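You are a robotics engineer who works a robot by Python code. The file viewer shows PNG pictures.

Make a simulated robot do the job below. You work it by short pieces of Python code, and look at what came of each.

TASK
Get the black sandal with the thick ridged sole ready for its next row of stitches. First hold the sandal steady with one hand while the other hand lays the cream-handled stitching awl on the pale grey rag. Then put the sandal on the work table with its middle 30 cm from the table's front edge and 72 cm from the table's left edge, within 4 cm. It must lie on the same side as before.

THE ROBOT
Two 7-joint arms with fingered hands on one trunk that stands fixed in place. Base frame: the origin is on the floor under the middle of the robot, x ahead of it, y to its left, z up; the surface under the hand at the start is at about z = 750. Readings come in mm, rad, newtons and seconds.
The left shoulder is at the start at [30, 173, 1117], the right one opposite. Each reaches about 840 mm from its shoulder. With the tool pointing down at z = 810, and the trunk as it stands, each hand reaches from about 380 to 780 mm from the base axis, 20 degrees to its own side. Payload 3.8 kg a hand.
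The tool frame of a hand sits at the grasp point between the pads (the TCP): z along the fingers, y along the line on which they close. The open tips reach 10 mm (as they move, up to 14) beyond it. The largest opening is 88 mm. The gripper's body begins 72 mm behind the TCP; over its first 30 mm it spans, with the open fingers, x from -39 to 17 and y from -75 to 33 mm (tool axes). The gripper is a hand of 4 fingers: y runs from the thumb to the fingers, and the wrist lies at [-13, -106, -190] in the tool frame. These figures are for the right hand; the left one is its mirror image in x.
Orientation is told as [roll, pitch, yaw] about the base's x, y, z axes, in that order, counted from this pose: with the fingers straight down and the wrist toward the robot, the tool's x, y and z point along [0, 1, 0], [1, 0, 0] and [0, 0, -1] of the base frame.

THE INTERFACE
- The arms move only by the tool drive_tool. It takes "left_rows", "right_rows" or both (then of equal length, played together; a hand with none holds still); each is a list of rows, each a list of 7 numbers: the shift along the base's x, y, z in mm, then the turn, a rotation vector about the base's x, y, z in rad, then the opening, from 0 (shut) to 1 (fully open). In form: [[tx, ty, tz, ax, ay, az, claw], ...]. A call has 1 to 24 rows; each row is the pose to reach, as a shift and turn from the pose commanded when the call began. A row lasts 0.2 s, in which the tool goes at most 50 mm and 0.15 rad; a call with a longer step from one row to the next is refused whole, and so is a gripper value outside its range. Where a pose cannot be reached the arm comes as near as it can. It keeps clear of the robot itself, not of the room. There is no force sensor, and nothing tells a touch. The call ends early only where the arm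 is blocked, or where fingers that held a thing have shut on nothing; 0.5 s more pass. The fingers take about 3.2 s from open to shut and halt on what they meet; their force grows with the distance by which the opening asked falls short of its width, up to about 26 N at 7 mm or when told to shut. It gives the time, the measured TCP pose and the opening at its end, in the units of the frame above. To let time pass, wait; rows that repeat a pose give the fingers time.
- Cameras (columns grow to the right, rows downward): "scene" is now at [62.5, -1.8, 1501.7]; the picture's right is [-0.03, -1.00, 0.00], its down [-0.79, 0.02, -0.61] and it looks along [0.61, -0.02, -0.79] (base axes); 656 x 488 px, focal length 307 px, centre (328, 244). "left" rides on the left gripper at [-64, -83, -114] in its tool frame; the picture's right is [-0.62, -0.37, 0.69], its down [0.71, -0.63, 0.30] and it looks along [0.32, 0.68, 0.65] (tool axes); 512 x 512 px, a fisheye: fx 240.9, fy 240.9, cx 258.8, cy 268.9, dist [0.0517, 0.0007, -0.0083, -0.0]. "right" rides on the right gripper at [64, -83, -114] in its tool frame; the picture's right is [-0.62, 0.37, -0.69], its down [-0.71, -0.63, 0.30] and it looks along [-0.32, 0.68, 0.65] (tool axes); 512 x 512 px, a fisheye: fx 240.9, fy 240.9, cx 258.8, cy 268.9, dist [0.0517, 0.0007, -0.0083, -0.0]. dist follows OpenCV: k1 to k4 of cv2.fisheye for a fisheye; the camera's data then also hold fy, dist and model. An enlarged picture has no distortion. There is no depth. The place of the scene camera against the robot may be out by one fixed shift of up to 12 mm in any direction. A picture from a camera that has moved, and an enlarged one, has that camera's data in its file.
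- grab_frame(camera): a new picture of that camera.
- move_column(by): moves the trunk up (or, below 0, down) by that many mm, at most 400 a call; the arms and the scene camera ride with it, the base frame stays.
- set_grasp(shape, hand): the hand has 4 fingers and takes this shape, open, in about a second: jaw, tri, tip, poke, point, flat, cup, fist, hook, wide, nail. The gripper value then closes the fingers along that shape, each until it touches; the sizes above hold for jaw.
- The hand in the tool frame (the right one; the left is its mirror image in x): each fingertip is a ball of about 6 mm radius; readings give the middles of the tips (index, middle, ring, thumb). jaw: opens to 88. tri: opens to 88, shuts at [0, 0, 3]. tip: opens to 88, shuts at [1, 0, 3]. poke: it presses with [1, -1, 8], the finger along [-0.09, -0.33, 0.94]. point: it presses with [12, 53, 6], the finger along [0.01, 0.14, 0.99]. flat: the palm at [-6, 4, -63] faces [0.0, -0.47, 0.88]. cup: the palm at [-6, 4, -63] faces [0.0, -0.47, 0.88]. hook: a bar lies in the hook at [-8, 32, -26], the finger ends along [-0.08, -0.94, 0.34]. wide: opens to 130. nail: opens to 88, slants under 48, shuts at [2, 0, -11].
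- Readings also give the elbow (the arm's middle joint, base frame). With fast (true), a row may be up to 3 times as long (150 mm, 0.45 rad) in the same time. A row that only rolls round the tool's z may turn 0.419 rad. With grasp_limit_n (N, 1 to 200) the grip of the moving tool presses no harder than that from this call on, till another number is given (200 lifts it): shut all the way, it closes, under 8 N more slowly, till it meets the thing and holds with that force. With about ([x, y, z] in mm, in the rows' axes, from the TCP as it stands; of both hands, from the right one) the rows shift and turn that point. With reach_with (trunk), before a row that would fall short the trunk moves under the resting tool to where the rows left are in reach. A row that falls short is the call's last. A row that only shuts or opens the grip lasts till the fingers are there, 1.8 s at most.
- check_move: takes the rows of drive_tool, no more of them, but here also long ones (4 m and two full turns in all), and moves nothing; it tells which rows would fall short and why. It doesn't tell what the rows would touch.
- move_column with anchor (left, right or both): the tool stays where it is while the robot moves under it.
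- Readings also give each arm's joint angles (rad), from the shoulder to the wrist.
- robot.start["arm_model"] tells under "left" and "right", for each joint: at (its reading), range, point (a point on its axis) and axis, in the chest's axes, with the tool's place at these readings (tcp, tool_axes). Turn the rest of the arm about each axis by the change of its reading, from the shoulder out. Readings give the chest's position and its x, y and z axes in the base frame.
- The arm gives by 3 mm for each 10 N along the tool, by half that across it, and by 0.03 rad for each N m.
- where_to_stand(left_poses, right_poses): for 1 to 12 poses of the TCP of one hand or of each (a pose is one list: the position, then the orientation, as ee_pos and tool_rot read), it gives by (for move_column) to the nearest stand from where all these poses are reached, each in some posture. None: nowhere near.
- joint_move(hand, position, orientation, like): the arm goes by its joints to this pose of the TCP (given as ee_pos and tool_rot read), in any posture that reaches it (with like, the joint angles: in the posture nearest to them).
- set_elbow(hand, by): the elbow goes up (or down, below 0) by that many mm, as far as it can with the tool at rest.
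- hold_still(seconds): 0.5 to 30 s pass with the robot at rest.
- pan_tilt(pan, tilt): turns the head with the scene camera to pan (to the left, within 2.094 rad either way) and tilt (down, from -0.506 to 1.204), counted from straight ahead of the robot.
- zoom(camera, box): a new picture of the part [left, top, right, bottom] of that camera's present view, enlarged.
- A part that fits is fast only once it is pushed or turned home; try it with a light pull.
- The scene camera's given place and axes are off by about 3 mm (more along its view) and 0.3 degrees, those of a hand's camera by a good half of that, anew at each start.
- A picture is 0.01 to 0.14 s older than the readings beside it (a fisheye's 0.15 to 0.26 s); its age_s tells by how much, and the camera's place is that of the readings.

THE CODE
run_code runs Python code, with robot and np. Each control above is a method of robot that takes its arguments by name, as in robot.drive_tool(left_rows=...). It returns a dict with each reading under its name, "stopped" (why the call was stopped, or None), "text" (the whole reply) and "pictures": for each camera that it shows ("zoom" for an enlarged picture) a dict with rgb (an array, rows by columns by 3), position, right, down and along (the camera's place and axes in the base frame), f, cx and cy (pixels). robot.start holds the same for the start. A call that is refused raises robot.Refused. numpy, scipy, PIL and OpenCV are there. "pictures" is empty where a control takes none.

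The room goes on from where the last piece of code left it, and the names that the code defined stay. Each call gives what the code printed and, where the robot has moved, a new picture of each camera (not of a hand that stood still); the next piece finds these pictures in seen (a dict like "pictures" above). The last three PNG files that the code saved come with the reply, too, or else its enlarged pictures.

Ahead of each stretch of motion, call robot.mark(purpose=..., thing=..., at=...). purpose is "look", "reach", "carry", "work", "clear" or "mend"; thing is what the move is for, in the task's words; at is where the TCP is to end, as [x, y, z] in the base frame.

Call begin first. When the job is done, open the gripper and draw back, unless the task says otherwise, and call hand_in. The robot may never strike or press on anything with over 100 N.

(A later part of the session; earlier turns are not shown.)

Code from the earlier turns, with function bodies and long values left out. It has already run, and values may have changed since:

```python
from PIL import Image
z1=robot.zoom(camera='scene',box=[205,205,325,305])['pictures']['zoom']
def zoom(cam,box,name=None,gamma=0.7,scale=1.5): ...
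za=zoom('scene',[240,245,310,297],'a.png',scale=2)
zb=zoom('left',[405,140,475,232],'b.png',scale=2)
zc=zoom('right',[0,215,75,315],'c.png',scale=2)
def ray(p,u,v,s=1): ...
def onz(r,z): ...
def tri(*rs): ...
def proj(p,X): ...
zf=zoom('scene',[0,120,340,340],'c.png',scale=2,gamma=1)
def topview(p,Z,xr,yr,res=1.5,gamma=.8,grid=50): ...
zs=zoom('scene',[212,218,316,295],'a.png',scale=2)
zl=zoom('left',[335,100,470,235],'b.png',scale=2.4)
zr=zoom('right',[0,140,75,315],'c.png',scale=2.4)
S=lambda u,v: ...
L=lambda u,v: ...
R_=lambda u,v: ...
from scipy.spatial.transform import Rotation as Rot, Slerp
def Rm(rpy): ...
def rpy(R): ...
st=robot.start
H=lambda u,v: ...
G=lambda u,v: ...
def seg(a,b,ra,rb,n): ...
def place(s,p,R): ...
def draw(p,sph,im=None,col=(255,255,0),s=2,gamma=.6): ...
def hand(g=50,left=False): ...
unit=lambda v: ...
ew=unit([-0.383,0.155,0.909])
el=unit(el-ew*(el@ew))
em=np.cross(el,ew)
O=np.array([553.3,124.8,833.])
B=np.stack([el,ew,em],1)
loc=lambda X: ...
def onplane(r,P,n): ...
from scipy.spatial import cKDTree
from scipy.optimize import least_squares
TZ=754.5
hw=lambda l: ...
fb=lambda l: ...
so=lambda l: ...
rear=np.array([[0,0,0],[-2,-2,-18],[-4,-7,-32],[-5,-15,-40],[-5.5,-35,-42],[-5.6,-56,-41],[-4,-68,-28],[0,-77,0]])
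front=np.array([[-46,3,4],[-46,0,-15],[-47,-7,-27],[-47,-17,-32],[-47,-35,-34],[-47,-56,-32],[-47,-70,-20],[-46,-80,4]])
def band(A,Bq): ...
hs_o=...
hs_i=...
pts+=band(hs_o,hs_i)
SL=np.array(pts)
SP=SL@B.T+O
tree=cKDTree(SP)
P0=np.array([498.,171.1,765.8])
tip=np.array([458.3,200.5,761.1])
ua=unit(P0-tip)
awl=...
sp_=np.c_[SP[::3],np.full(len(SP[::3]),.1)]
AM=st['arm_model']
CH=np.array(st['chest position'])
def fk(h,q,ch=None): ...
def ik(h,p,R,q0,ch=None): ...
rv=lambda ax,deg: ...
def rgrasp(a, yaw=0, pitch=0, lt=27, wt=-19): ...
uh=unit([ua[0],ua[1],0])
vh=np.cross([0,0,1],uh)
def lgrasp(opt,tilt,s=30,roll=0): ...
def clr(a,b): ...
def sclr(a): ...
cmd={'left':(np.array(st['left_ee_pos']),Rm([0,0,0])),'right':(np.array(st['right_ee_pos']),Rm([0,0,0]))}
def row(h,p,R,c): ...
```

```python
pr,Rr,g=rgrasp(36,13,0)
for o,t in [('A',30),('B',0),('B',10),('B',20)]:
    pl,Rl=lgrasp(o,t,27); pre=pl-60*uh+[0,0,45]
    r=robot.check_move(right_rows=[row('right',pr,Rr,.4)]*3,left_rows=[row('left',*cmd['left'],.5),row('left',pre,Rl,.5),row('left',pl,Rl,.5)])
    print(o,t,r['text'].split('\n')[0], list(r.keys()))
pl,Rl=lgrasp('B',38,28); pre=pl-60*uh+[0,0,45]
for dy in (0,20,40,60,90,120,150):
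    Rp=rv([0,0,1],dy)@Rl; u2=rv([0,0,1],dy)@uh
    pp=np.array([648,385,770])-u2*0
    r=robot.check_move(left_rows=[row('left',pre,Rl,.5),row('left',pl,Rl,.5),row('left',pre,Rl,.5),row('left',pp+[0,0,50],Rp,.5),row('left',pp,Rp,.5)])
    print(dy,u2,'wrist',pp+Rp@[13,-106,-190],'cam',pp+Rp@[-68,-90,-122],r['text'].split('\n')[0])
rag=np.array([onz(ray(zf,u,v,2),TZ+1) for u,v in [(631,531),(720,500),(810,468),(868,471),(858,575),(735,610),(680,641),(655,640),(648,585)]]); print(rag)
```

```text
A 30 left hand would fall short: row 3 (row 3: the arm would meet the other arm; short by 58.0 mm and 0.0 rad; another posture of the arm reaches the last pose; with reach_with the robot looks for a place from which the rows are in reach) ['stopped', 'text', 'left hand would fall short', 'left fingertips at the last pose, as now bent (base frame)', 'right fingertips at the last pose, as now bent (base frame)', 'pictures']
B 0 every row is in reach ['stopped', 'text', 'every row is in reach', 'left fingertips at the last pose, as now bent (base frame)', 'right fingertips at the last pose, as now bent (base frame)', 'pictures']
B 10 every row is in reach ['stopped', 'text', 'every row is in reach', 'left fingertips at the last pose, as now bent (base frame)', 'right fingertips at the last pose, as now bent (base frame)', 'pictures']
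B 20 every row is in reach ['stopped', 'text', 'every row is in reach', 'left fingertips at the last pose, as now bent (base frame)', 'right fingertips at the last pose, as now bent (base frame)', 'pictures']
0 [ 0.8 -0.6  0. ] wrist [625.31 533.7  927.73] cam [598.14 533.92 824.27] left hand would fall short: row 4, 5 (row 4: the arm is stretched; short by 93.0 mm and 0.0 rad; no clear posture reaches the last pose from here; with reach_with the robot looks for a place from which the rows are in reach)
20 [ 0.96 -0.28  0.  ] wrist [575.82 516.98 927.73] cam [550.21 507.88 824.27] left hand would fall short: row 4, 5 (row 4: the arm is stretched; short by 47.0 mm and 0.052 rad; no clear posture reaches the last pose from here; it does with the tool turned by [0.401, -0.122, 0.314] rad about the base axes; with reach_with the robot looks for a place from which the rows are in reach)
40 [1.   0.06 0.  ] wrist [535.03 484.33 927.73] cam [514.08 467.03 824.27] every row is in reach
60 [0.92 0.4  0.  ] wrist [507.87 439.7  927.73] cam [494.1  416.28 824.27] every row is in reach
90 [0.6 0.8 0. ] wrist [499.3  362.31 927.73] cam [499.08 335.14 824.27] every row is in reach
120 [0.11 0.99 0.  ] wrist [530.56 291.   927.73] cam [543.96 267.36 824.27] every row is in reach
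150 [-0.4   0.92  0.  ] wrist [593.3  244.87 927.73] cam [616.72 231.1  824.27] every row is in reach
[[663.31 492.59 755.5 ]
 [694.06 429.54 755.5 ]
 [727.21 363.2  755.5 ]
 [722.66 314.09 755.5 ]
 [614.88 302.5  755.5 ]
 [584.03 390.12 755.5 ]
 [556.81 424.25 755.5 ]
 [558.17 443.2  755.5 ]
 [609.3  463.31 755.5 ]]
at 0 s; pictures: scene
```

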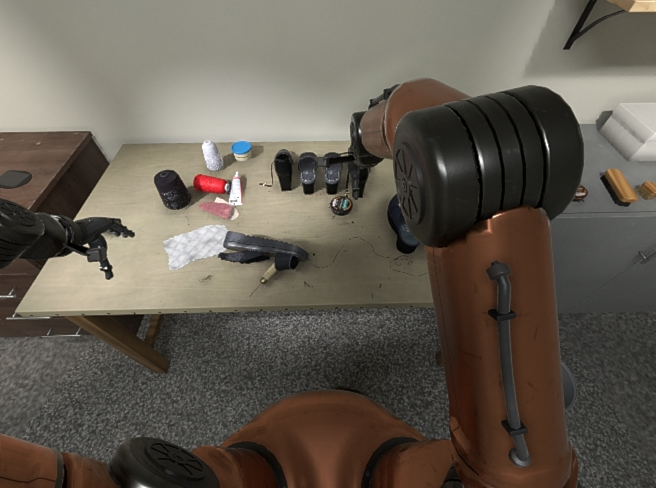

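```python
from scipy.interpolate import BPoly
def path(ctrl,Ra,Rb,ca,cb,n,r0=0,r1=1,ease=.5):
    C=np.array(ctrl,float); bp=BPoly(C[:,None,:],[0,1]); tt=np.linspace(0,1,400); PP=bp(tt)
    sl=np.r_[0,np.cumsum(np.linalg.norm(np.diff(PP,axis=0),axis=1))]+tt*1e-6
    d=Rot.from_matrix(Rb@Ra.T).as_rotvec(); out=[]
    for k in range(1,n+1):
        t=k/n; e=(1-ease)*t+ease*(3*t*t-2*t**3)
        f=np.clip((e-r0)/(r1-r0),0,1)
        out.append((bp(np.interp(e*sl[-1],sl,tt)),Rot.from_rotvec(d*f).as_matrix()@Ra,ca+(cb-ca)*t))
    return out
def rows(h,P): return [row(h,*x) for x in P]
def steps(h,P):
    Q=[cmd[h]+(0,)]+P
    return max(np.linalg.norm(a[0]-b[0]) for a,b in zip(Q,Q[1:])),max(Rot.from_matrix(a[1]@b[1].T).magnitude() for a,b in zip(Q,Q[1:]))
def go(h,P,**kw):
    global last
    last=robot.drive_tool(**{h+'_rows':rows(h,P)},**kw); print(last['text'])
    if last['stopped'] is None: cmd[h]=(P[-1][0].copy(),P[-1][1].copy())
    print('aim',P[-1][0],rpy(P[-1][1]).round(3)); return last
pr,Rr,g=rgrasp(36,9,0,lt=27,wt=-20); print(pr,g)
ap=unit(ew*np.cos(np.radians(22))-el*np.sin(np.radians(22)))
for d in (50,30,20,10,0):
    c=sclr(place(hand(33),pr+ap*d,Rr)); print(d,c.min().round(1),c.argmin())
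prer=pr+ap*50
P=path([cmd['right'][0],prer+ap*80,prer],cmd['right'][1],Rr,1,.62,9)
print(steps('right',P),[round(sclr(place(hand(50),p,R)).min()) for p,R,c in P])
chk=robot.check_move(right_rows=rows('right',P))['text']; print(chk)
if chk.startswith('every'):
    robot.mark(purpose='reach',thing='black sandal with the thick ridged sole',at=[float(x) for x in pr])
    go('right',P)
```

```text
[582.98 145.51 821.78] 23.18016031983792
50 12.1 31
30 9.0 22
20 7.9 13
10 7.9 13
0 6.6 52
(np.float64(40.093031943508365), 0.09173819780691081) [209, 183, 154, 123, 97, 75, 58, 38, 26]
every row is in reach
right fingertips at the last pose, as now bent (base frame): [[604.0, 134.0, 885.0], [606.0, 122.0, 878.0], [606.0, 109.0, 874.0], [514.0, 143.0, 844.0]]
time: 2.3
left_ee_pos: [423.2, 397.2, 1014.4]
left_tool_rot: [0.001, -0.001, 0.0]
left_gripper_width: 87.7
left_shape: jaw
left_fingertips: [[-4.9, 49.2, 2.6], [9.0, 50.3, 2.7], [23.4, 50.7, 0.1], [0.1, -50.2, 1.3]]
left_joint angles: [1.058, 0.178, 0.518, 2.056, 0.058, 0.215, -0.749]
left_elbow: [90.9, 343.6, 1384.9]
right_ee_pos: [560.4, 135.4, 866.2]
right_tool_rot: [0.53, -0.41, -0.142]
right_gripper_width: 52.6
right_shape: jaw
right_fingertips: [[5.5, 32.2, 4.3], [-8.9, 33.2, 3.0], [-22.9, 33.5, -0.5], [0.0, -31.0, 2.5]]
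right_joint angles: [-0.735, 1.288, -0.367, 1.773, 0.3, -0.86, 0.496]
right_elbow: [275.3, -1.3, 1242.0]
right joints allow a turn about the tool's z of: [5.585, -4.887]
trunk travel left (down, up): [-124.0, 466.0]
chest position: [1.0, -1.2, 1117.5]
chest axes: [[1.0, 0.0, -0.0002], [0.0, 1.0, -0.0002], [0.0002, 0.0002, 1.0]]
head pan, tilt: [-0.024, 0.913]
aim [559.14 134.99 864.46] [ 0.53 -0.42 -0.15]
at 2 s; pictures: scene, right
```

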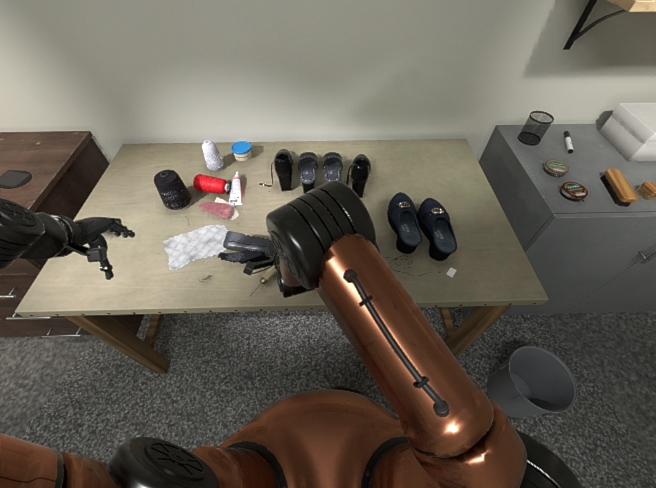

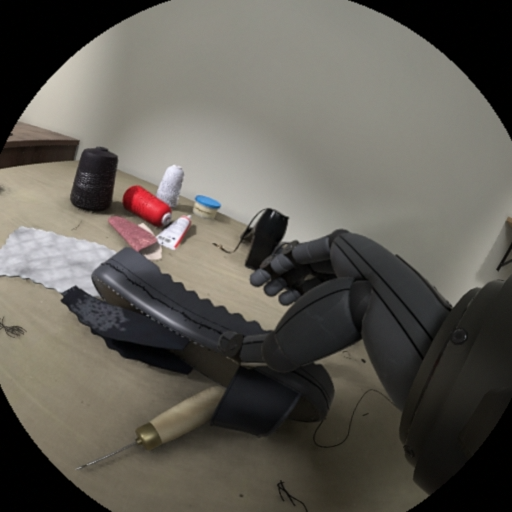

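```python
zq=zoom('right',[150,290,310,450],'a.png',scale=2.2,gamma=.6)
im=draw(zq,np.c_[SP,np.full(len(SP),.1)][SL[:,2]<fb(SL[:,0])+.1],s=2.2)
th=O+B@np.array([27,-20,fb(27)-6])
im=draw(zq,np.array([list(th)+[6]]),im,(0,255,0),s=2.2); im=draw(zq,awl,im,(255,0,0),s=2.2); Image.fromarray(im).save('b.png')
zq2=zoom('right',[70,370,250,505],'c.png',scale=2.2,gamma=.6)
print((proj(zq2,[P0,tip,[488,83.5,754.5]])+.5)*2.2)
```

```text
[[ 788.77  475.83]
 [ 465.63  711.08]
 [1091.22  662.78]]
at 2 s; pictures: a.png, b.png, c.png
```

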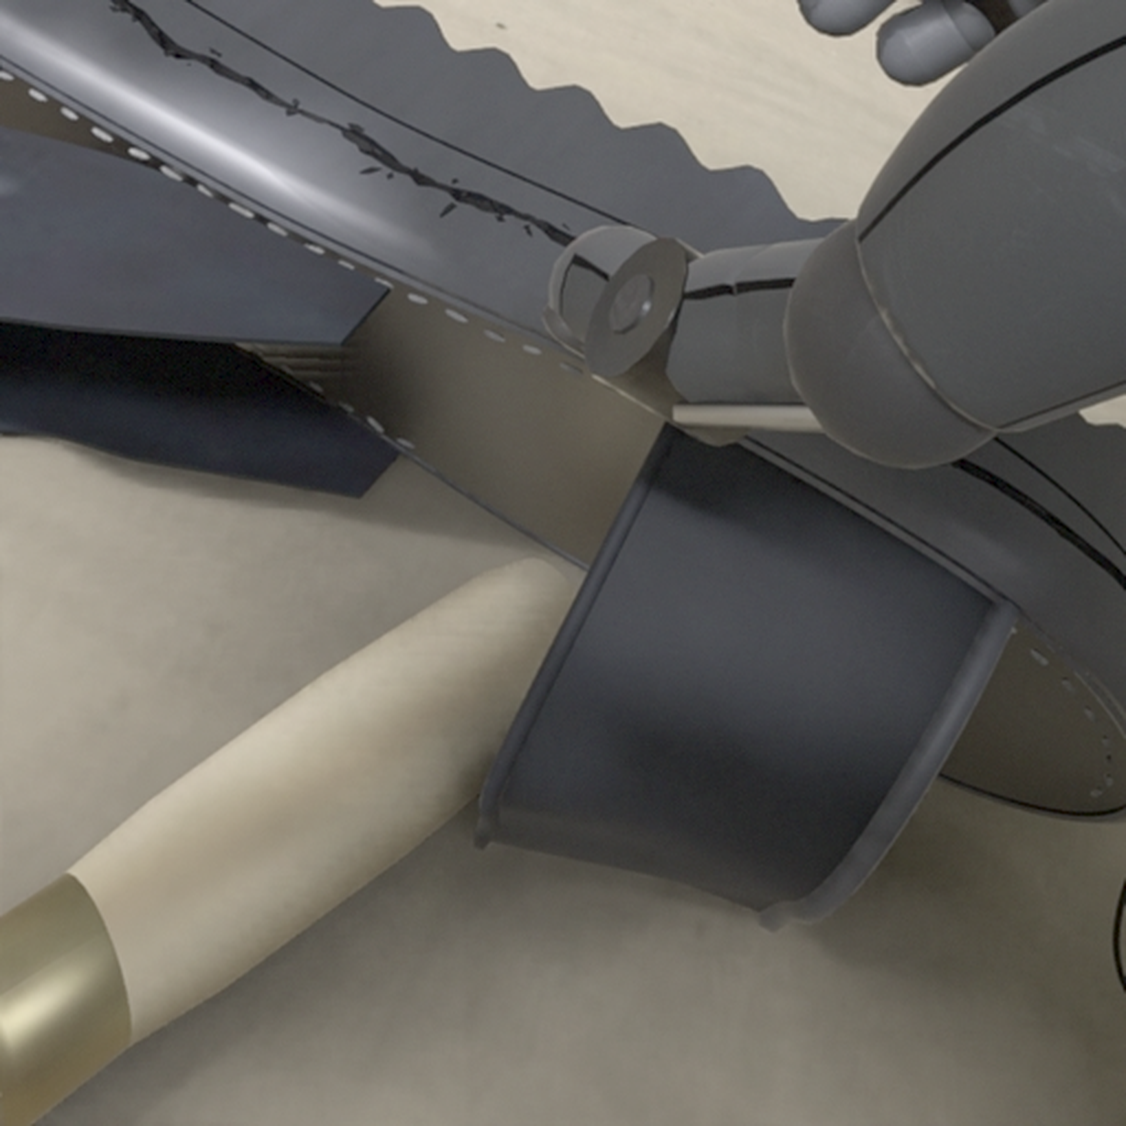

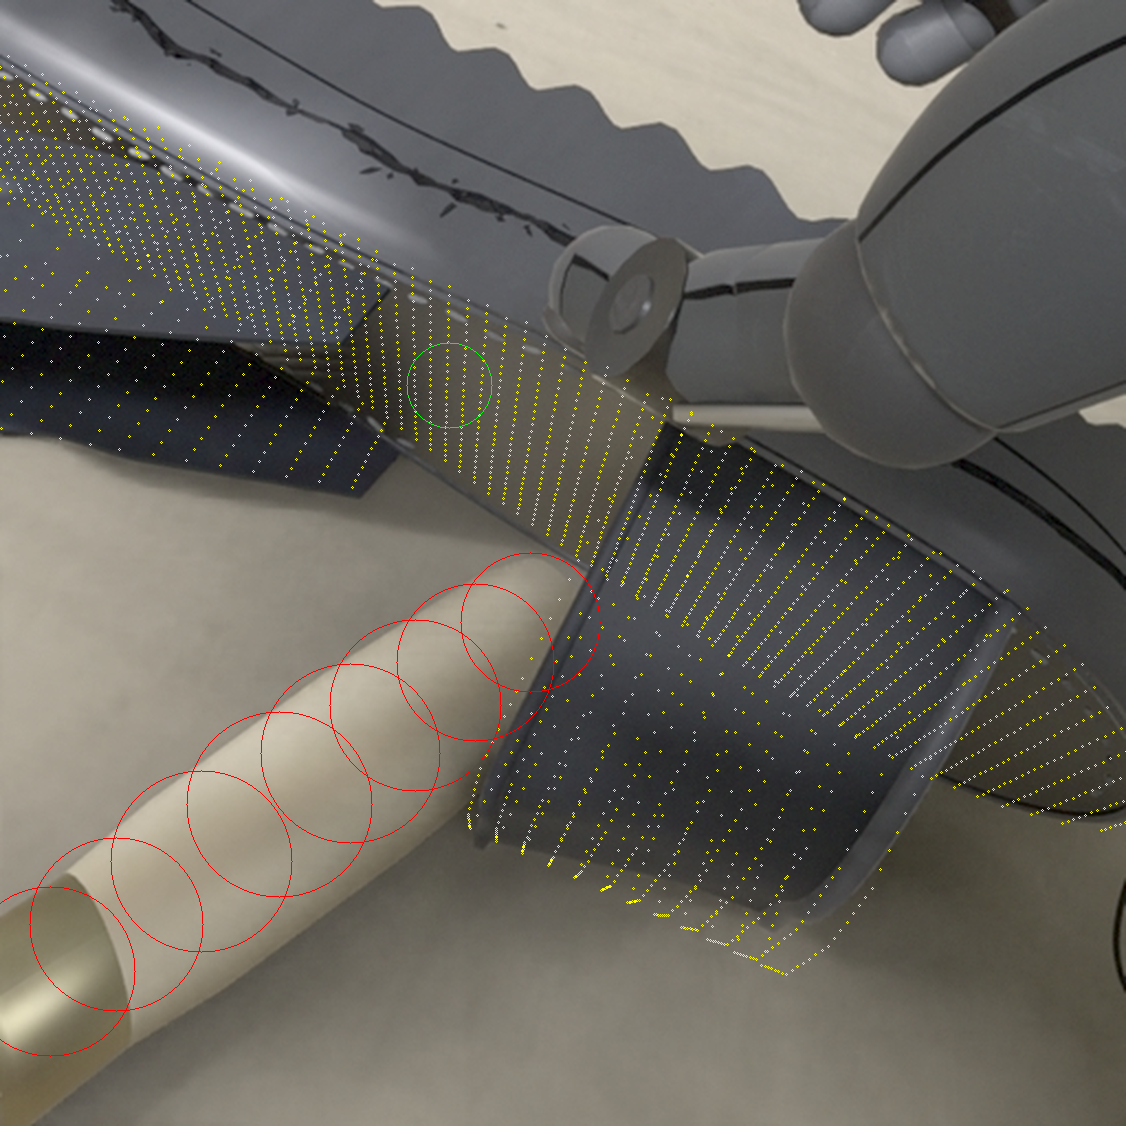

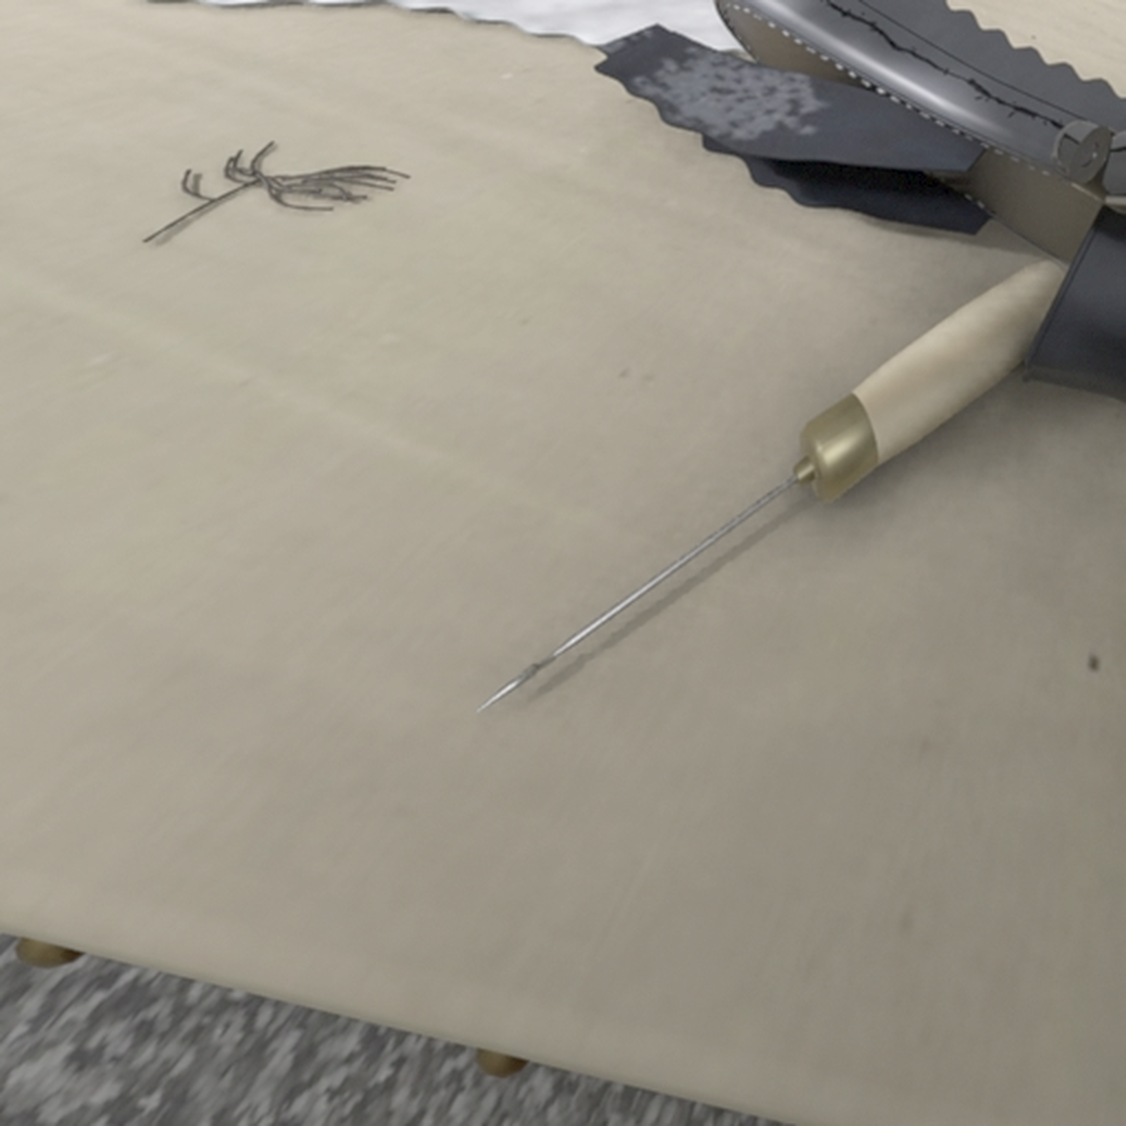

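```python
pr2=pr+np.array([-.7,-.2,-.9])
P=path([cmd['right'][0],pr2],Rr,Rr,.62,.62,4)
robot.mark(purpose='reach',thing='black sandal with the thick ridged sole',at=[float(x) for x in pr2])
r=go('right',P)
if r['stopped'] is None and np.linalg.norm(np.array(r['right_ee_pos'])-pr)<4:
    b4=robot.grab_frame(camera='right')['pictures']['right']
    Image.fromarray((255*(b4['rgb']/255.)**.6).astype(np.uint8)).resize((1024,1024),Image.LANCZOS).save('a.png')
    go('right',[(pr2,Rr,0)])
    af=robot.grab_frame(camera='right')['pictures']['right']
    Image.fromarray((255*(af['rgb']/255.)**.6).astype(np.uint8)).resize((1024,1024),Image.LANCZOS).save('b.png')
zl2=zoom('left',[335,100,470,235],'c.png',scale=2.4)
```

```text
time: 3.6
left_ee_pos: [423.4, 397.0, 1014.8]
left_tool_rot: [0.001, -0.001, 0.0]
left_gripper_width: 87.7
left_shape: jaw
left_fingertips: [[-4.9, 49.2, 2.6], [9.0, 50.3, 2.7], [23.4, 50.7, 0.1], [0.1, -50.2, 1.3]]
left_joint angles: [1.058, 0.178, 0.518, 2.056, 0.058, 0.215, -0.749]
left_elbow: [90.9, 343.6, 1384.9]
right_ee_pos: [583.5, 146.3, 819.8]
right_tool_rot: [0.529, -0.418, -0.143]
right_gripper_width: 54.5
right_shape: jaw
right_fingertips: [[4.5, 32.7, 2.7], [-8.9, 33.2, 3.0], [-22.9, 33.5, -0.5], [-0.3, -34.3, 2.9]]
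right_joint angles: [-0.689, 1.452, -0.374, 1.576, 0.309, -0.834, 0.506]
right_elbow: [288.1, 8.4, 1188.9]
right joints allow a turn about the tool's z of: [5.76, -5.061]
trunk travel left (down, up): [-124.0, 466.0]
chest position: [1.1, -1.4, 1117.8]
chest axes: [[1.0, 0.0, -0.0003], [0.0, 1.0, 0.0], [0.0003, 0.0, 1.0]]
head pan, tilt: [-0.024, 0.913]
aim [582.28 145.31 820.88] [ 0.53 -0.42 -0.15]
time: 5.3
left_ee_pos: [423.3, 397.2, 1014.3]
left_tool_rot: [0.001, -0.001, 0.0]
left_gripper_width: 87.7
left_shape: jaw
left_fingertips: [[-4.9, 49.2, 2.6], [9.0, 50.3, 2.7], [23.4, 50.7, 0.1], [0.1, -50.2, 1.3]]
left_joint angles: [1.058, 0.18, 0.518, 2.056, 0.056, 0.215, -0.749]
left_elbow: [90.9, 343.6, 1384.9]
right_ee_pos: [583.2, 146.6, 819.7]
right_tool_rot: [0.528, -0.417, -0.141]
right_gripper_width: 28.5
right_shape: jaw
right_fingertips: [[4.0, 22.3, 2.9], [-9.0, 21.2, 2.5], [-23.1, 18.9, 0.5], [0.0, -22.3, 1.9]]
right_joint angles: [-0.689, 1.45, -0.374, 1.576, 0.305, -0.834, 0.506]
right_elbow: [288.1, 8.4, 1188.9]
right joints allow a turn about the tool's z of: [5.76, -5.061]
trunk travel left (down, up): [-124.0, 466.0]
chest position: [1.1, -1.2, 1117.7]
chest axes: [[1.0, 0.0, -0.0003], [0.0, 1.0, -0.0002], [0.0003, 0.0002, 1.0]]
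head pan, tilt: [-0.024, 0.913]
aim [582.28 145.31 820.88] [ 0.53 -0.42 -0.15]
at 5 s; pictures: scene, right, a.png, b.png, c.png
```

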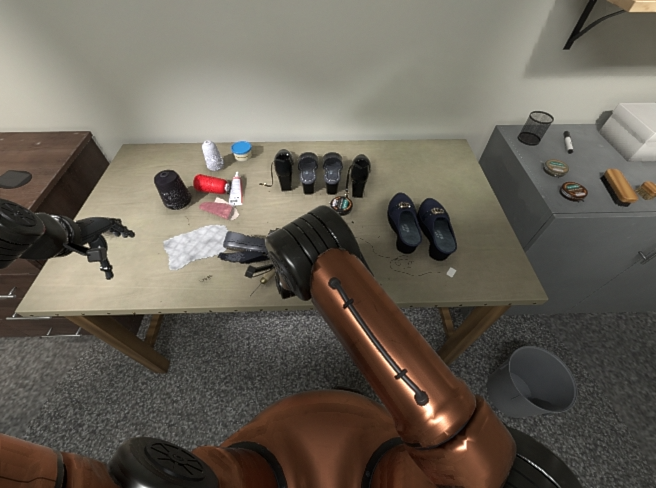

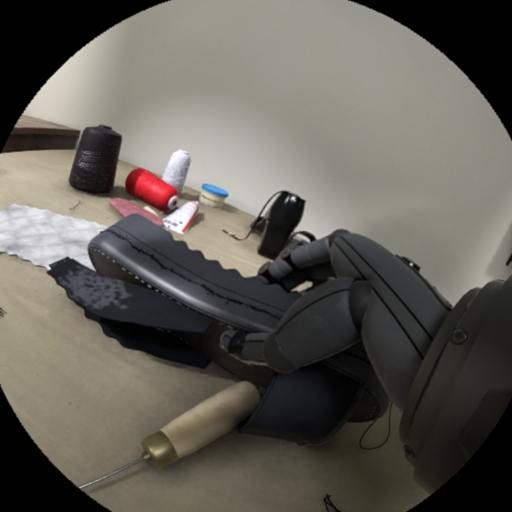

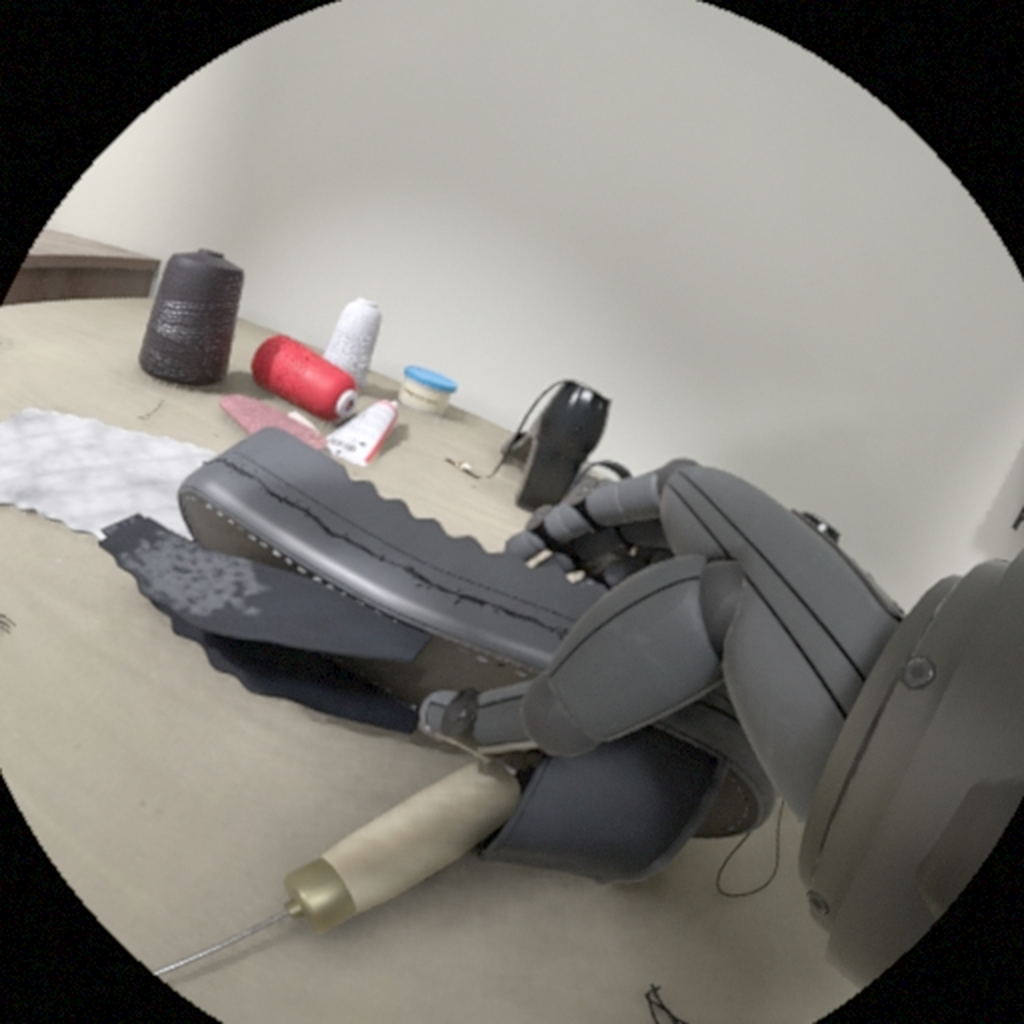

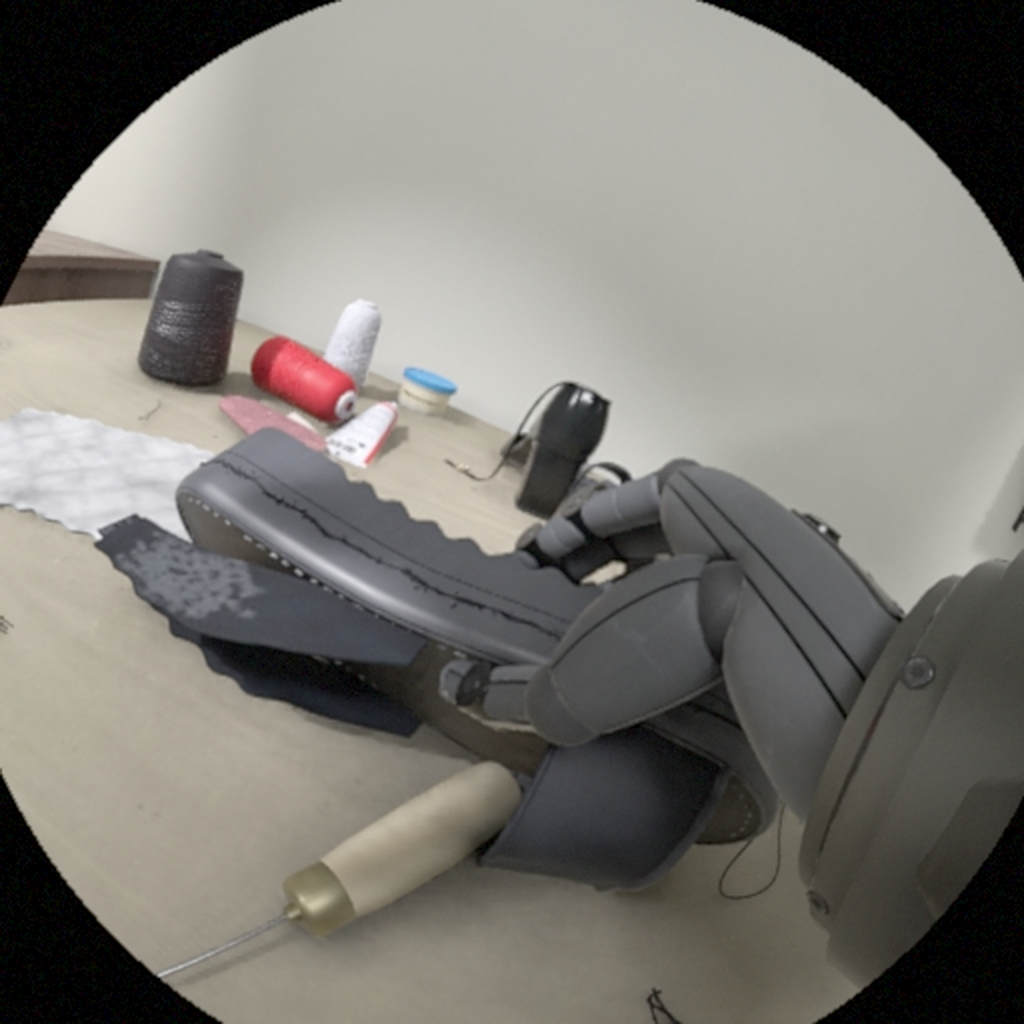

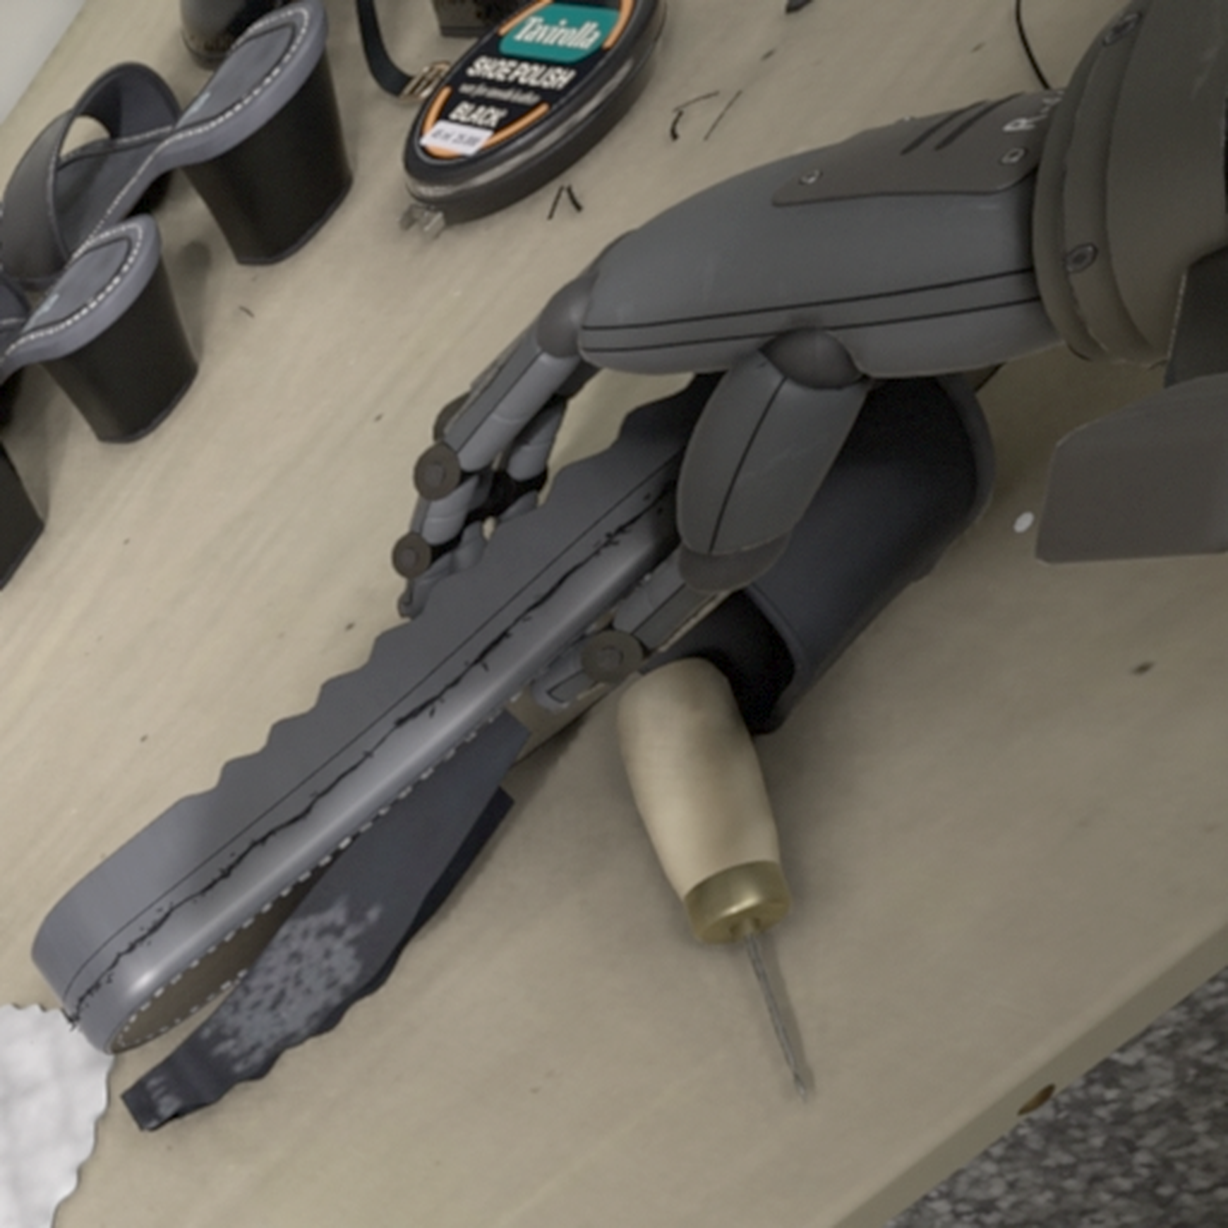

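```python
prm=np.array(last['right_ee_pos']); Rrm=Rm(last['right_tool_rot']); hr=place(hand(22),prm,Rrm)
wr=prm+Rrm@[-13,-106,-190]; hr=np.r_[hr,np.array(seg(wr,last['right_elbow'],50,60,8))]
pl,Rl=lgrasp('B',36,30)
robot.mark(purpose='reach',thing='cream-handled stitching awl',at=[float(x) for x in pl])
r=robot.set_grasp(shape='tri',hand='left'); print(r['text'])
prel=pl-35*uh+[0,0,40]
P=path([cmd['left'][0],np.array([420,300,900.]),prel-40*uh+[0,0,30],prel],cmd['left'][1],Rl,1,.48,19,ease=.3)
print(pl,steps('left',P))
q=np.array(AM['left']['at'])
for p,R,c in P+path([prel,pl],Rl,Rl,.48,.48,4):
    hl=place(hand(6+44*c,True),p,R); q,e=ik('left',p,R,q)
    print(p,round(clr(hl,hr)),round(sclr(hl).min()),round((hl[:,2]-hl[:,3]).min()-TZ),q,round(e,1))
print(robot.check_move(left_rows=rows('left',P+path([prel,pl],Rl,Rl,.48,.48,4)))['text'])
zh2=zoom('scene',[20,195,145,288],'a.png',scale=1.5,gamma=.5)
```

```text
time: 6.2
left_ee_pos: [423.3, 397.2, 1014.3]
left_tool_rot: [0.001, -0.001, 0.0]
left_gripper_width: 86.5
left_shape: tri
left_fingertips: [[-7.3, 49.3, 2.3], [6.7, 49.8, 2.8], [21.0, -6.6, -41.4], [0.1, -50.2, 1.3]]
left_joint angles: [1.058, 0.18, 0.518, 2.056, 0.056, 0.215, -0.749]
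left_elbow: [90.9, 343.6, 1384.9]
right_ee_pos: [583.3, 146.6, 819.8]
right_tool_rot: [0.53, -0.418, -0.14]
right_gripper_width: 26.8
right_shape: jaw
right_fingertips: [[4.0, 22.3, 2.9], [-9.0, 21.2, 2.5], [-23.1, 18.9, 0.5], [0.0, -22.3, 1.9]]
right_joint angles: [-0.688, 1.45, -0.374, 1.576, 0.305, -0.834, 0.506]
right_elbow: [288.1, 8.4, 1188.9]
trunk travel left (down, up): [-124.0, 466.0]
chest position: [1.1, -1.2, 1117.7]
chest axes: [[1.0, 0.0, -0.0003], [0.0, 1.0, -0.0002], [0.0003, 0.0002, 1.0]]
head pan, tilt: [-0.024, 0.913]
[521.06 154.03 768.76] (np.float64(19.12944534258011), 0.13657320919377802)
[ 422.85  388.92 1005.28] 213 242 241 [ 1.22  0.22  0.69  2.08  0.12  0.18 -0.91] 0.0
[422.92 379.78 994.92] 197 230 229 [ 1.36  0.27  0.84  2.1   0.12  0.16 -1.03] 0.0
[423.27 369.63 983.79] 179 217 217 [ 1.44  0.34  0.94  2.12  0.08  0.13 -1.13] 0.0
[423.98 358.58 972.05] 161 204 204 [ 1.49  0.42  1.01  2.14  0.02  0.12 -1.22] 0.0
[425.1  346.7  959.86] 142 191 191 [ 1.51  0.5   1.04  2.15 -0.04  0.12 -1.3 ] 0.0
[426.69 334.1  947.38] 123 178 178 [ 1.52  0.58  1.06  2.15 -0.11  0.14 -1.38] 0.0
[428.79 320.91 934.75] 105 166 165 [ 1.51  0.66  1.07  2.14 -0.18  0.16 -1.47] 0.0
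[431.42 307.25 922.11] 86 152 152 [ 1.49  0.73  1.07  2.12 -0.24  0.2  -1.55] 0.0
[434.61 293.26 909.59] 69 138 139 [ 1.47  0.81  1.06  2.1  -0.31  0.24 -1.63] 0.0
[438.35 279.09 897.29] 53 125 127 [ 1.44  0.88  1.06  2.06 -0.36  0.3  -1.72] 0.0
[442.64 264.92 885.31] 39 115 116 [ 1.4   0.95  1.05  2.02 -0.42  0.36 -1.8 ] 0.0
[447.47 250.91 873.75] 27 105 105 [ 1.36  1.01  1.04  1.98 -0.47  0.43 -1.88] 0.0
[452.79 237.24 862.66] 17 97 95 [ 1.32  1.07  1.04  1.93 -0.51  0.5  -1.96] 0.0
[458.58 224.12 852.12] 10 89 85 [ 1.27  1.12  1.03  1.88 -0.55  0.57 -2.04] 0.0
[464.8  211.75 842.16] 3 74 76 [ 1.22  1.17  1.02  1.82 -0.58  0.64 -2.12] 0.0
[471.39 200.35 832.83] -2 61 68 [ 1.17  1.22  1.02  1.76 -0.61  0.71 -2.19] 0.0
[478.31 190.18 824.14] -3 49 60 [ 1.12  1.26  1.01  1.69 -0.63  0.77 -2.26] 0.0
[485.51 181.55 816.11] 0 39 51 [ 1.07  1.3   1.01  1.63 -0.66  0.84 -2.33] 0.0
[492.93 174.86 808.76] 8 30 43 [ 1.03  1.34  1.01  1.56 -0.67  0.9  -2.4 ] 0.0
[498.64 170.62 800.63] 16 21 35 [ 1.01  1.36  1.    1.53 -0.68  0.9  -2.41] 0.0
[506.99 164.44 788.76] 29 10 23 [ 0.98  1.4   0.99  1.48 -0.69  0.9  -2.42] 0.0
[515.34 158.26 776.88] 27 5 11 [ 0.95  1.43  0.98  1.42 -0.69  0.9  -2.43] 0.0
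[521.06 154.03 768.76] 24 1 3 [ 0.92  1.46  0.98  1.38 -0.69  0.91 -2.44] 0.0
every row is in reach
left fingertips at the last pose, as now bent (base frame): [[488.0, 117.0, 764.0], [497.0, 109.0, 771.0], [519.0, 164.0, 816.0], [551.0, 193.0, 769.0]]
at 6 s; pictures: scene, a.png
```

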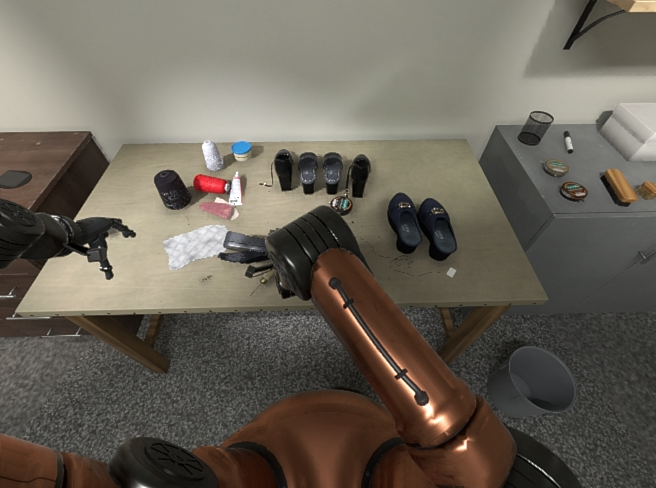

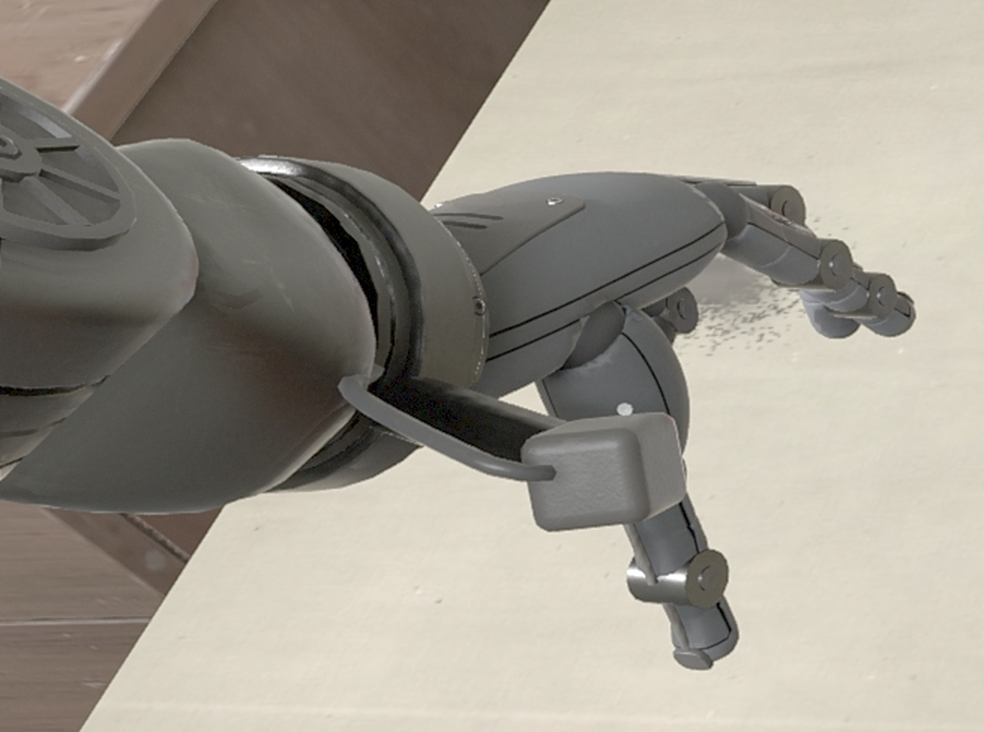

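```python
zq3=zoom('right',[75,370,275,505],'a.png',scale=2.2,gamma=.7)
print('base',tri(ray(zb,493,712,2),ray(zq2,797,478,2.2),ray(za,398,725,2)))
print('tip',tri(ray(zb,571,948,2),ray(zq2,478,712,2.2),ray(z1,250,451)))
print('spot',tri(ray(zc,77,988,2),ray(zq2,1093,663,2.2),L(1141,669),S(1021,884)))
# rear edge of the front strap from two views
e1=np.array([(668,425),(620,520),(580,600),(540,680),(500,755),(482,800),(478,840)])
e2=np.array([(400,160),(450,200),(500,255),(535,305),(556,345),(545,375),(525,405),(505,428)])
dense=np.concatenate([np.linspace(e2[i],e2[i+1],30) for i in range(len(e2)-1)])
e3=np.array([(680,140),(660,200),(648,300),(648,400),(665,450),(700,470),(745,493)])
dense3=np.concatenate([np.linspace(e3[i],e3[i+1],30) for i in range(len(e3)-1)])
edge=[]
for q_ in e2:
    r=[tri(ray(zb,*q_,2),ray(za,*t,2)) for t in dense3]; i=np.argmin([x[1][0] for x in r]); edge.append(r[i][0]); print(r[i][0],r[i][1][0].round(2),tree.query(r[i][0])[0].__round__(1),(proj(zq,r[i][0])+.5)*2.2)
def handtri(g):
    s=hand(g,True)
    s[13:22]=seg([-7.3,g,2.5],[-9,g*.35+26,-28],6.5,8.5,5)+seg([-9,g*.35+26,-28],[-10,25,-64],8.5,9,4)
    s[22:31]=seg([6.7,g,2.5],[8,g*.35+26,-28],6.5,8.5,5)+seg([8,g*.35+26,-28],[9,25,-64],8.5,9,4)
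    s[31:40]=seg([21,-6.6,-41.4],[22,3,-27],6.5,7.5,2)+seg([23,10,-27],[25,25,-28],8,8.5,3)+seg([26,25,-37],[29,25,-64],8.5,9,4)
    return s
for t,s_,ro in [(36,30,0),(40,26,0),(40,26,5),(40,26,-5),(40,24,-5),(36,24,-5),(43,27,-6)]:
    p,R=lgrasp('B',t,s_,ro)
    for g_ in (26,17):
        hl=place(handtri(g_),p,R); c=sclr(hl); print(t,s_,ro,g_,round(clr(hl,hr)),c.min().round(1),c.argmin(),'thumb',c[:13].min().round(1),(hl[:,2]-hl[:,3]-TZ)[[0,13,22,-4]])
```

```text
base (array([498.23, 170.35, 764.85]), array([0.29, 1.33, 1.11]))
tip (array([458.78, 199.91, 759.77]), array([0.29, 1.04, 0.97]))
spot (array([487.94,  83.39, 755.25]), array([0.95, 0.28, 0.4 , 1.26]))
[551.51 125.23 834.71] 0.07 1.9 [[661.78 398.89]]
[540.8  127.87 830.9 ] 0.1 4.8 [[613.02 481.85]]
[531.55 129.56 822.56] 0.0 3.8 [[555.49 591.16]]
[525.44 130.34 813.24] 0.05 2.0 [[506.65 689.11]]
[522.78 129.71 803.32] 0.05 0.7 [[476.29 765.19]]
[525.55 128.82 793.48] 0.02 1.7 [[464.   790.13]]
[531.03 126.86 780.72] 0.0 1.8 [[460.47 805.79]]
[535.74 125.92 770.99] 0.01 2.6 [[455.55 810.62]]
36 30 0 26 17 5.0 34 thumb 29.2 [ 6.14  1.45  9.68 54.99]
36 30 0 17 17 5.0 34 thumb 31.7 [ 6.14  1.45  9.68 54.99]
40 26 0 26 22 11.5 34 thumb 32.7 [ 5.76  0.69  9.69 45.54]
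40 26 0 17 22 11.5 34 thumb 35.6 [ 5.76  0.69  9.69 45.54]
40 26 5 26 23 11.5 34 thumb 31.8 [ 8.03 -1.56  7.41 53.19]
40 26 5 17 23 11.5 34 thumb 35.0 [ 7.24 -0.78  8.19 53.19]
40 26 -5 26 21 11.5 35 thumb 33.9 [ 3.5   2.97 11.94 37.5 ]
40 26 -5 17 21 11.5 35 thumb 35.4 [ 4.28  2.19 11.15 37.5 ]
40 24 -5 26 23 13.3 35 thumb 35.1 [ 3.31  2.78 11.75 37.31]
40 24 -5 17 23 13.3 35 thumb 36.8 [ 4.09  2.   10.96 37.31]
36 24 -5 26 21 10.7 35 thumb 32.9 [ 3.31  3.16 11.36 46.35]
36 24 -5 17 21 10.7 35 thumb 34.4 [ 4.09  2.38 10.57 46.35]
43 27 -6 26 22 12.5 35 thumb 34.9 [ 3.14  3.26 12.76 29.02]
43 27 -6 17 22 12.5 35 thumb 36.3 [ 4.08  2.32 11.81 29.02]
at 6 s; pictures: a.png
```

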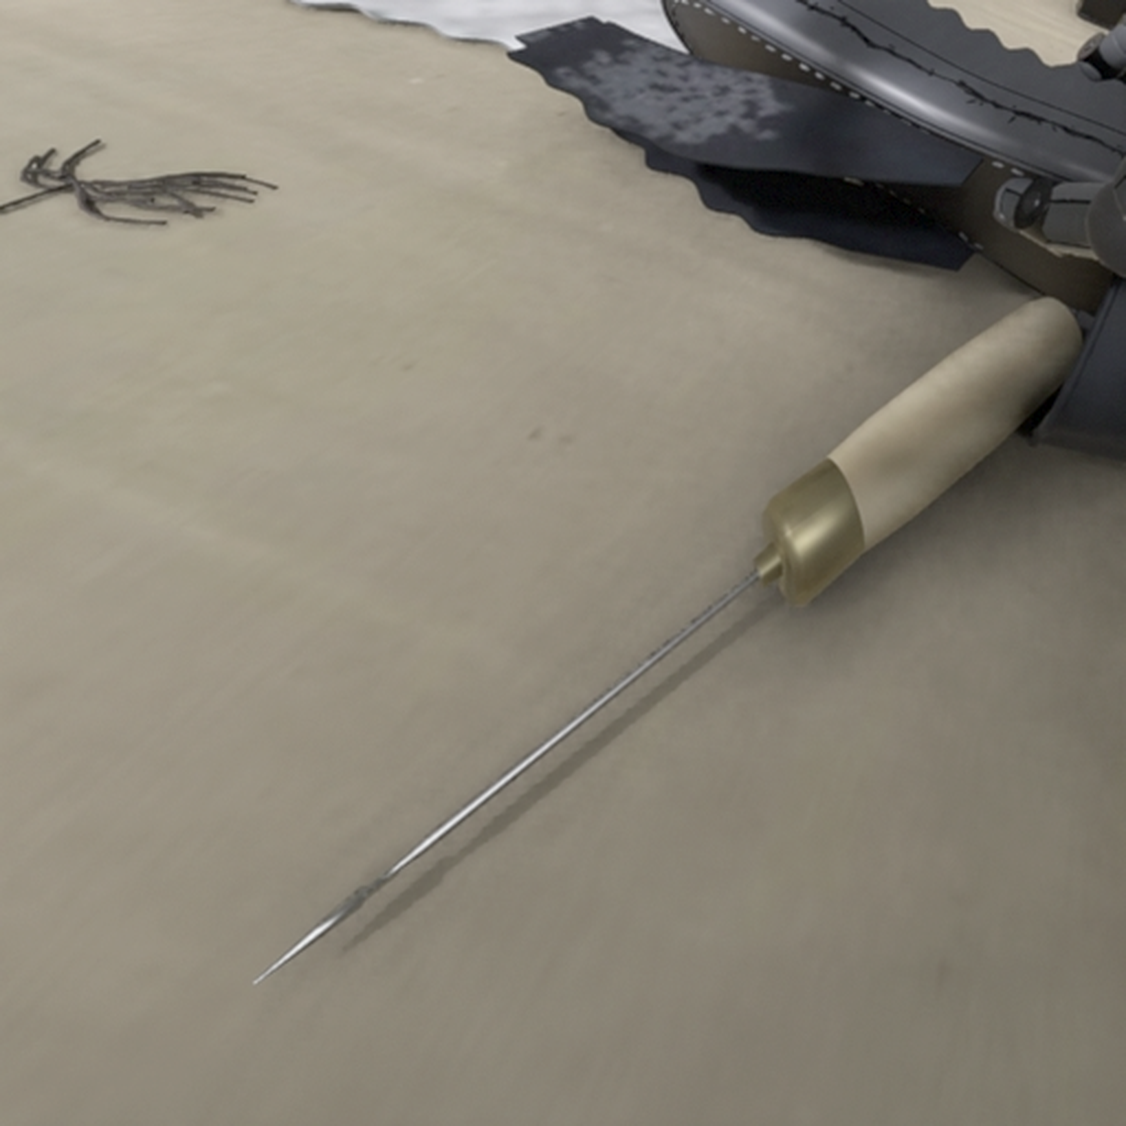

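```python
P0=np.array([498.2,170.5,765.2]); tip=np.array([458.7,200.1,760.3]); ua=unit(P0-tip); uh=unit([ua[0],ua[1],0]); vh=np.cross([0,0,1],uh); TZ=755
awl=np.array([list(P0+ua*s)+[r] for s,r in [(-49,1),(-40,1),(-30,1),(-20,1),(-10,1),(0,1),(13,9.5),(20,10),(30,11),(40,11.8),(50,12),(60,12),(70,11.5),(80,10.5)]])
pl,Rl=lgrasp('B',37,26,-6); pl=pl+[0,0,1.2]
prel=pl-40*uh+[0,0,18]+6*vh
P=path([cmd['left'][0],np.array([430,320,870.]),prel+[-45,65,15],prel],cmd['left'][1],Rl,1,.48,19,ease=.3)
print(pl,prel,steps('left',P))
for p,R,c in P+path([prel,pl],Rl,Rl,.48,.48,4):
    hl=place(handtri(6+44*c),p,R)
    print(p,round(clr(hl,hr)),round(sclr(hl).min()),round((hl[:,2]-hl[:,3]).min()-TZ),round(clr(hl,awl)))
print(robot.check_move(left_rows=rows('left',P+path([prel,pl],Rl,Rl,.48,.48,4)))['text'])
```

```text
[518.04 155.84 769.06] [489.63 184.63 787.06] (np.float64(19.999471595590656), 0.13514477528513408)
[ 423.58  390.85 1003.29] 212 240 238 294
[424.28 383.87 990.66] 197 226 224 278
[425.12 376.09 976.99] 181 212 209 261
[426.14 367.53 962.48] 165 198 193 243
[427.35 358.22 947.32] 149 183 177 224
[428.81 348.19 931.7 ] 132 169 160 204
[430.54 337.47 915.85] 117 155 144 184
[432.61 326.09 899.96] 102 141 127 164
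[435.08 314.08 884.27] 89 128 111 144
[438.01 301.49 869.01] 76 116 96 124
[441.48 288.39 854.42] 67 105 82 105
[445.55 274.85 840.77] 61 98 69 86
[450.28 261.01 828.3 ] 55 92 57 69
[455.7  247.05 817.26] 51 89 47 54
[461.78 233.19 807.84] 42 78 38 42
[468.43 219.72 800.16] 35 66 32 33
[475.46 206.94 794.23] 32 58 27 27
[482.63 195.16 789.94] 31 52 23 24
[489.63 184.63 787.06] 31 45 21 22
[495.4  178.78 783.4 ] 34 41 17 18
[503.84 170.23 778.06] 32 31 12 13
[512.27 161.69 772.71] 23 18 7 10
[518.04 155.84 769.06] 19 9 3 10
every row is in reach
left fingertips at the last pose, as now bent (base frame): [[485.0, 118.0, 769.0], [494.0, 111.0, 777.0], [518.0, 170.0, 815.0], [548.0, 195.0, 764.0]]
at 6 s; pictures: scene
```

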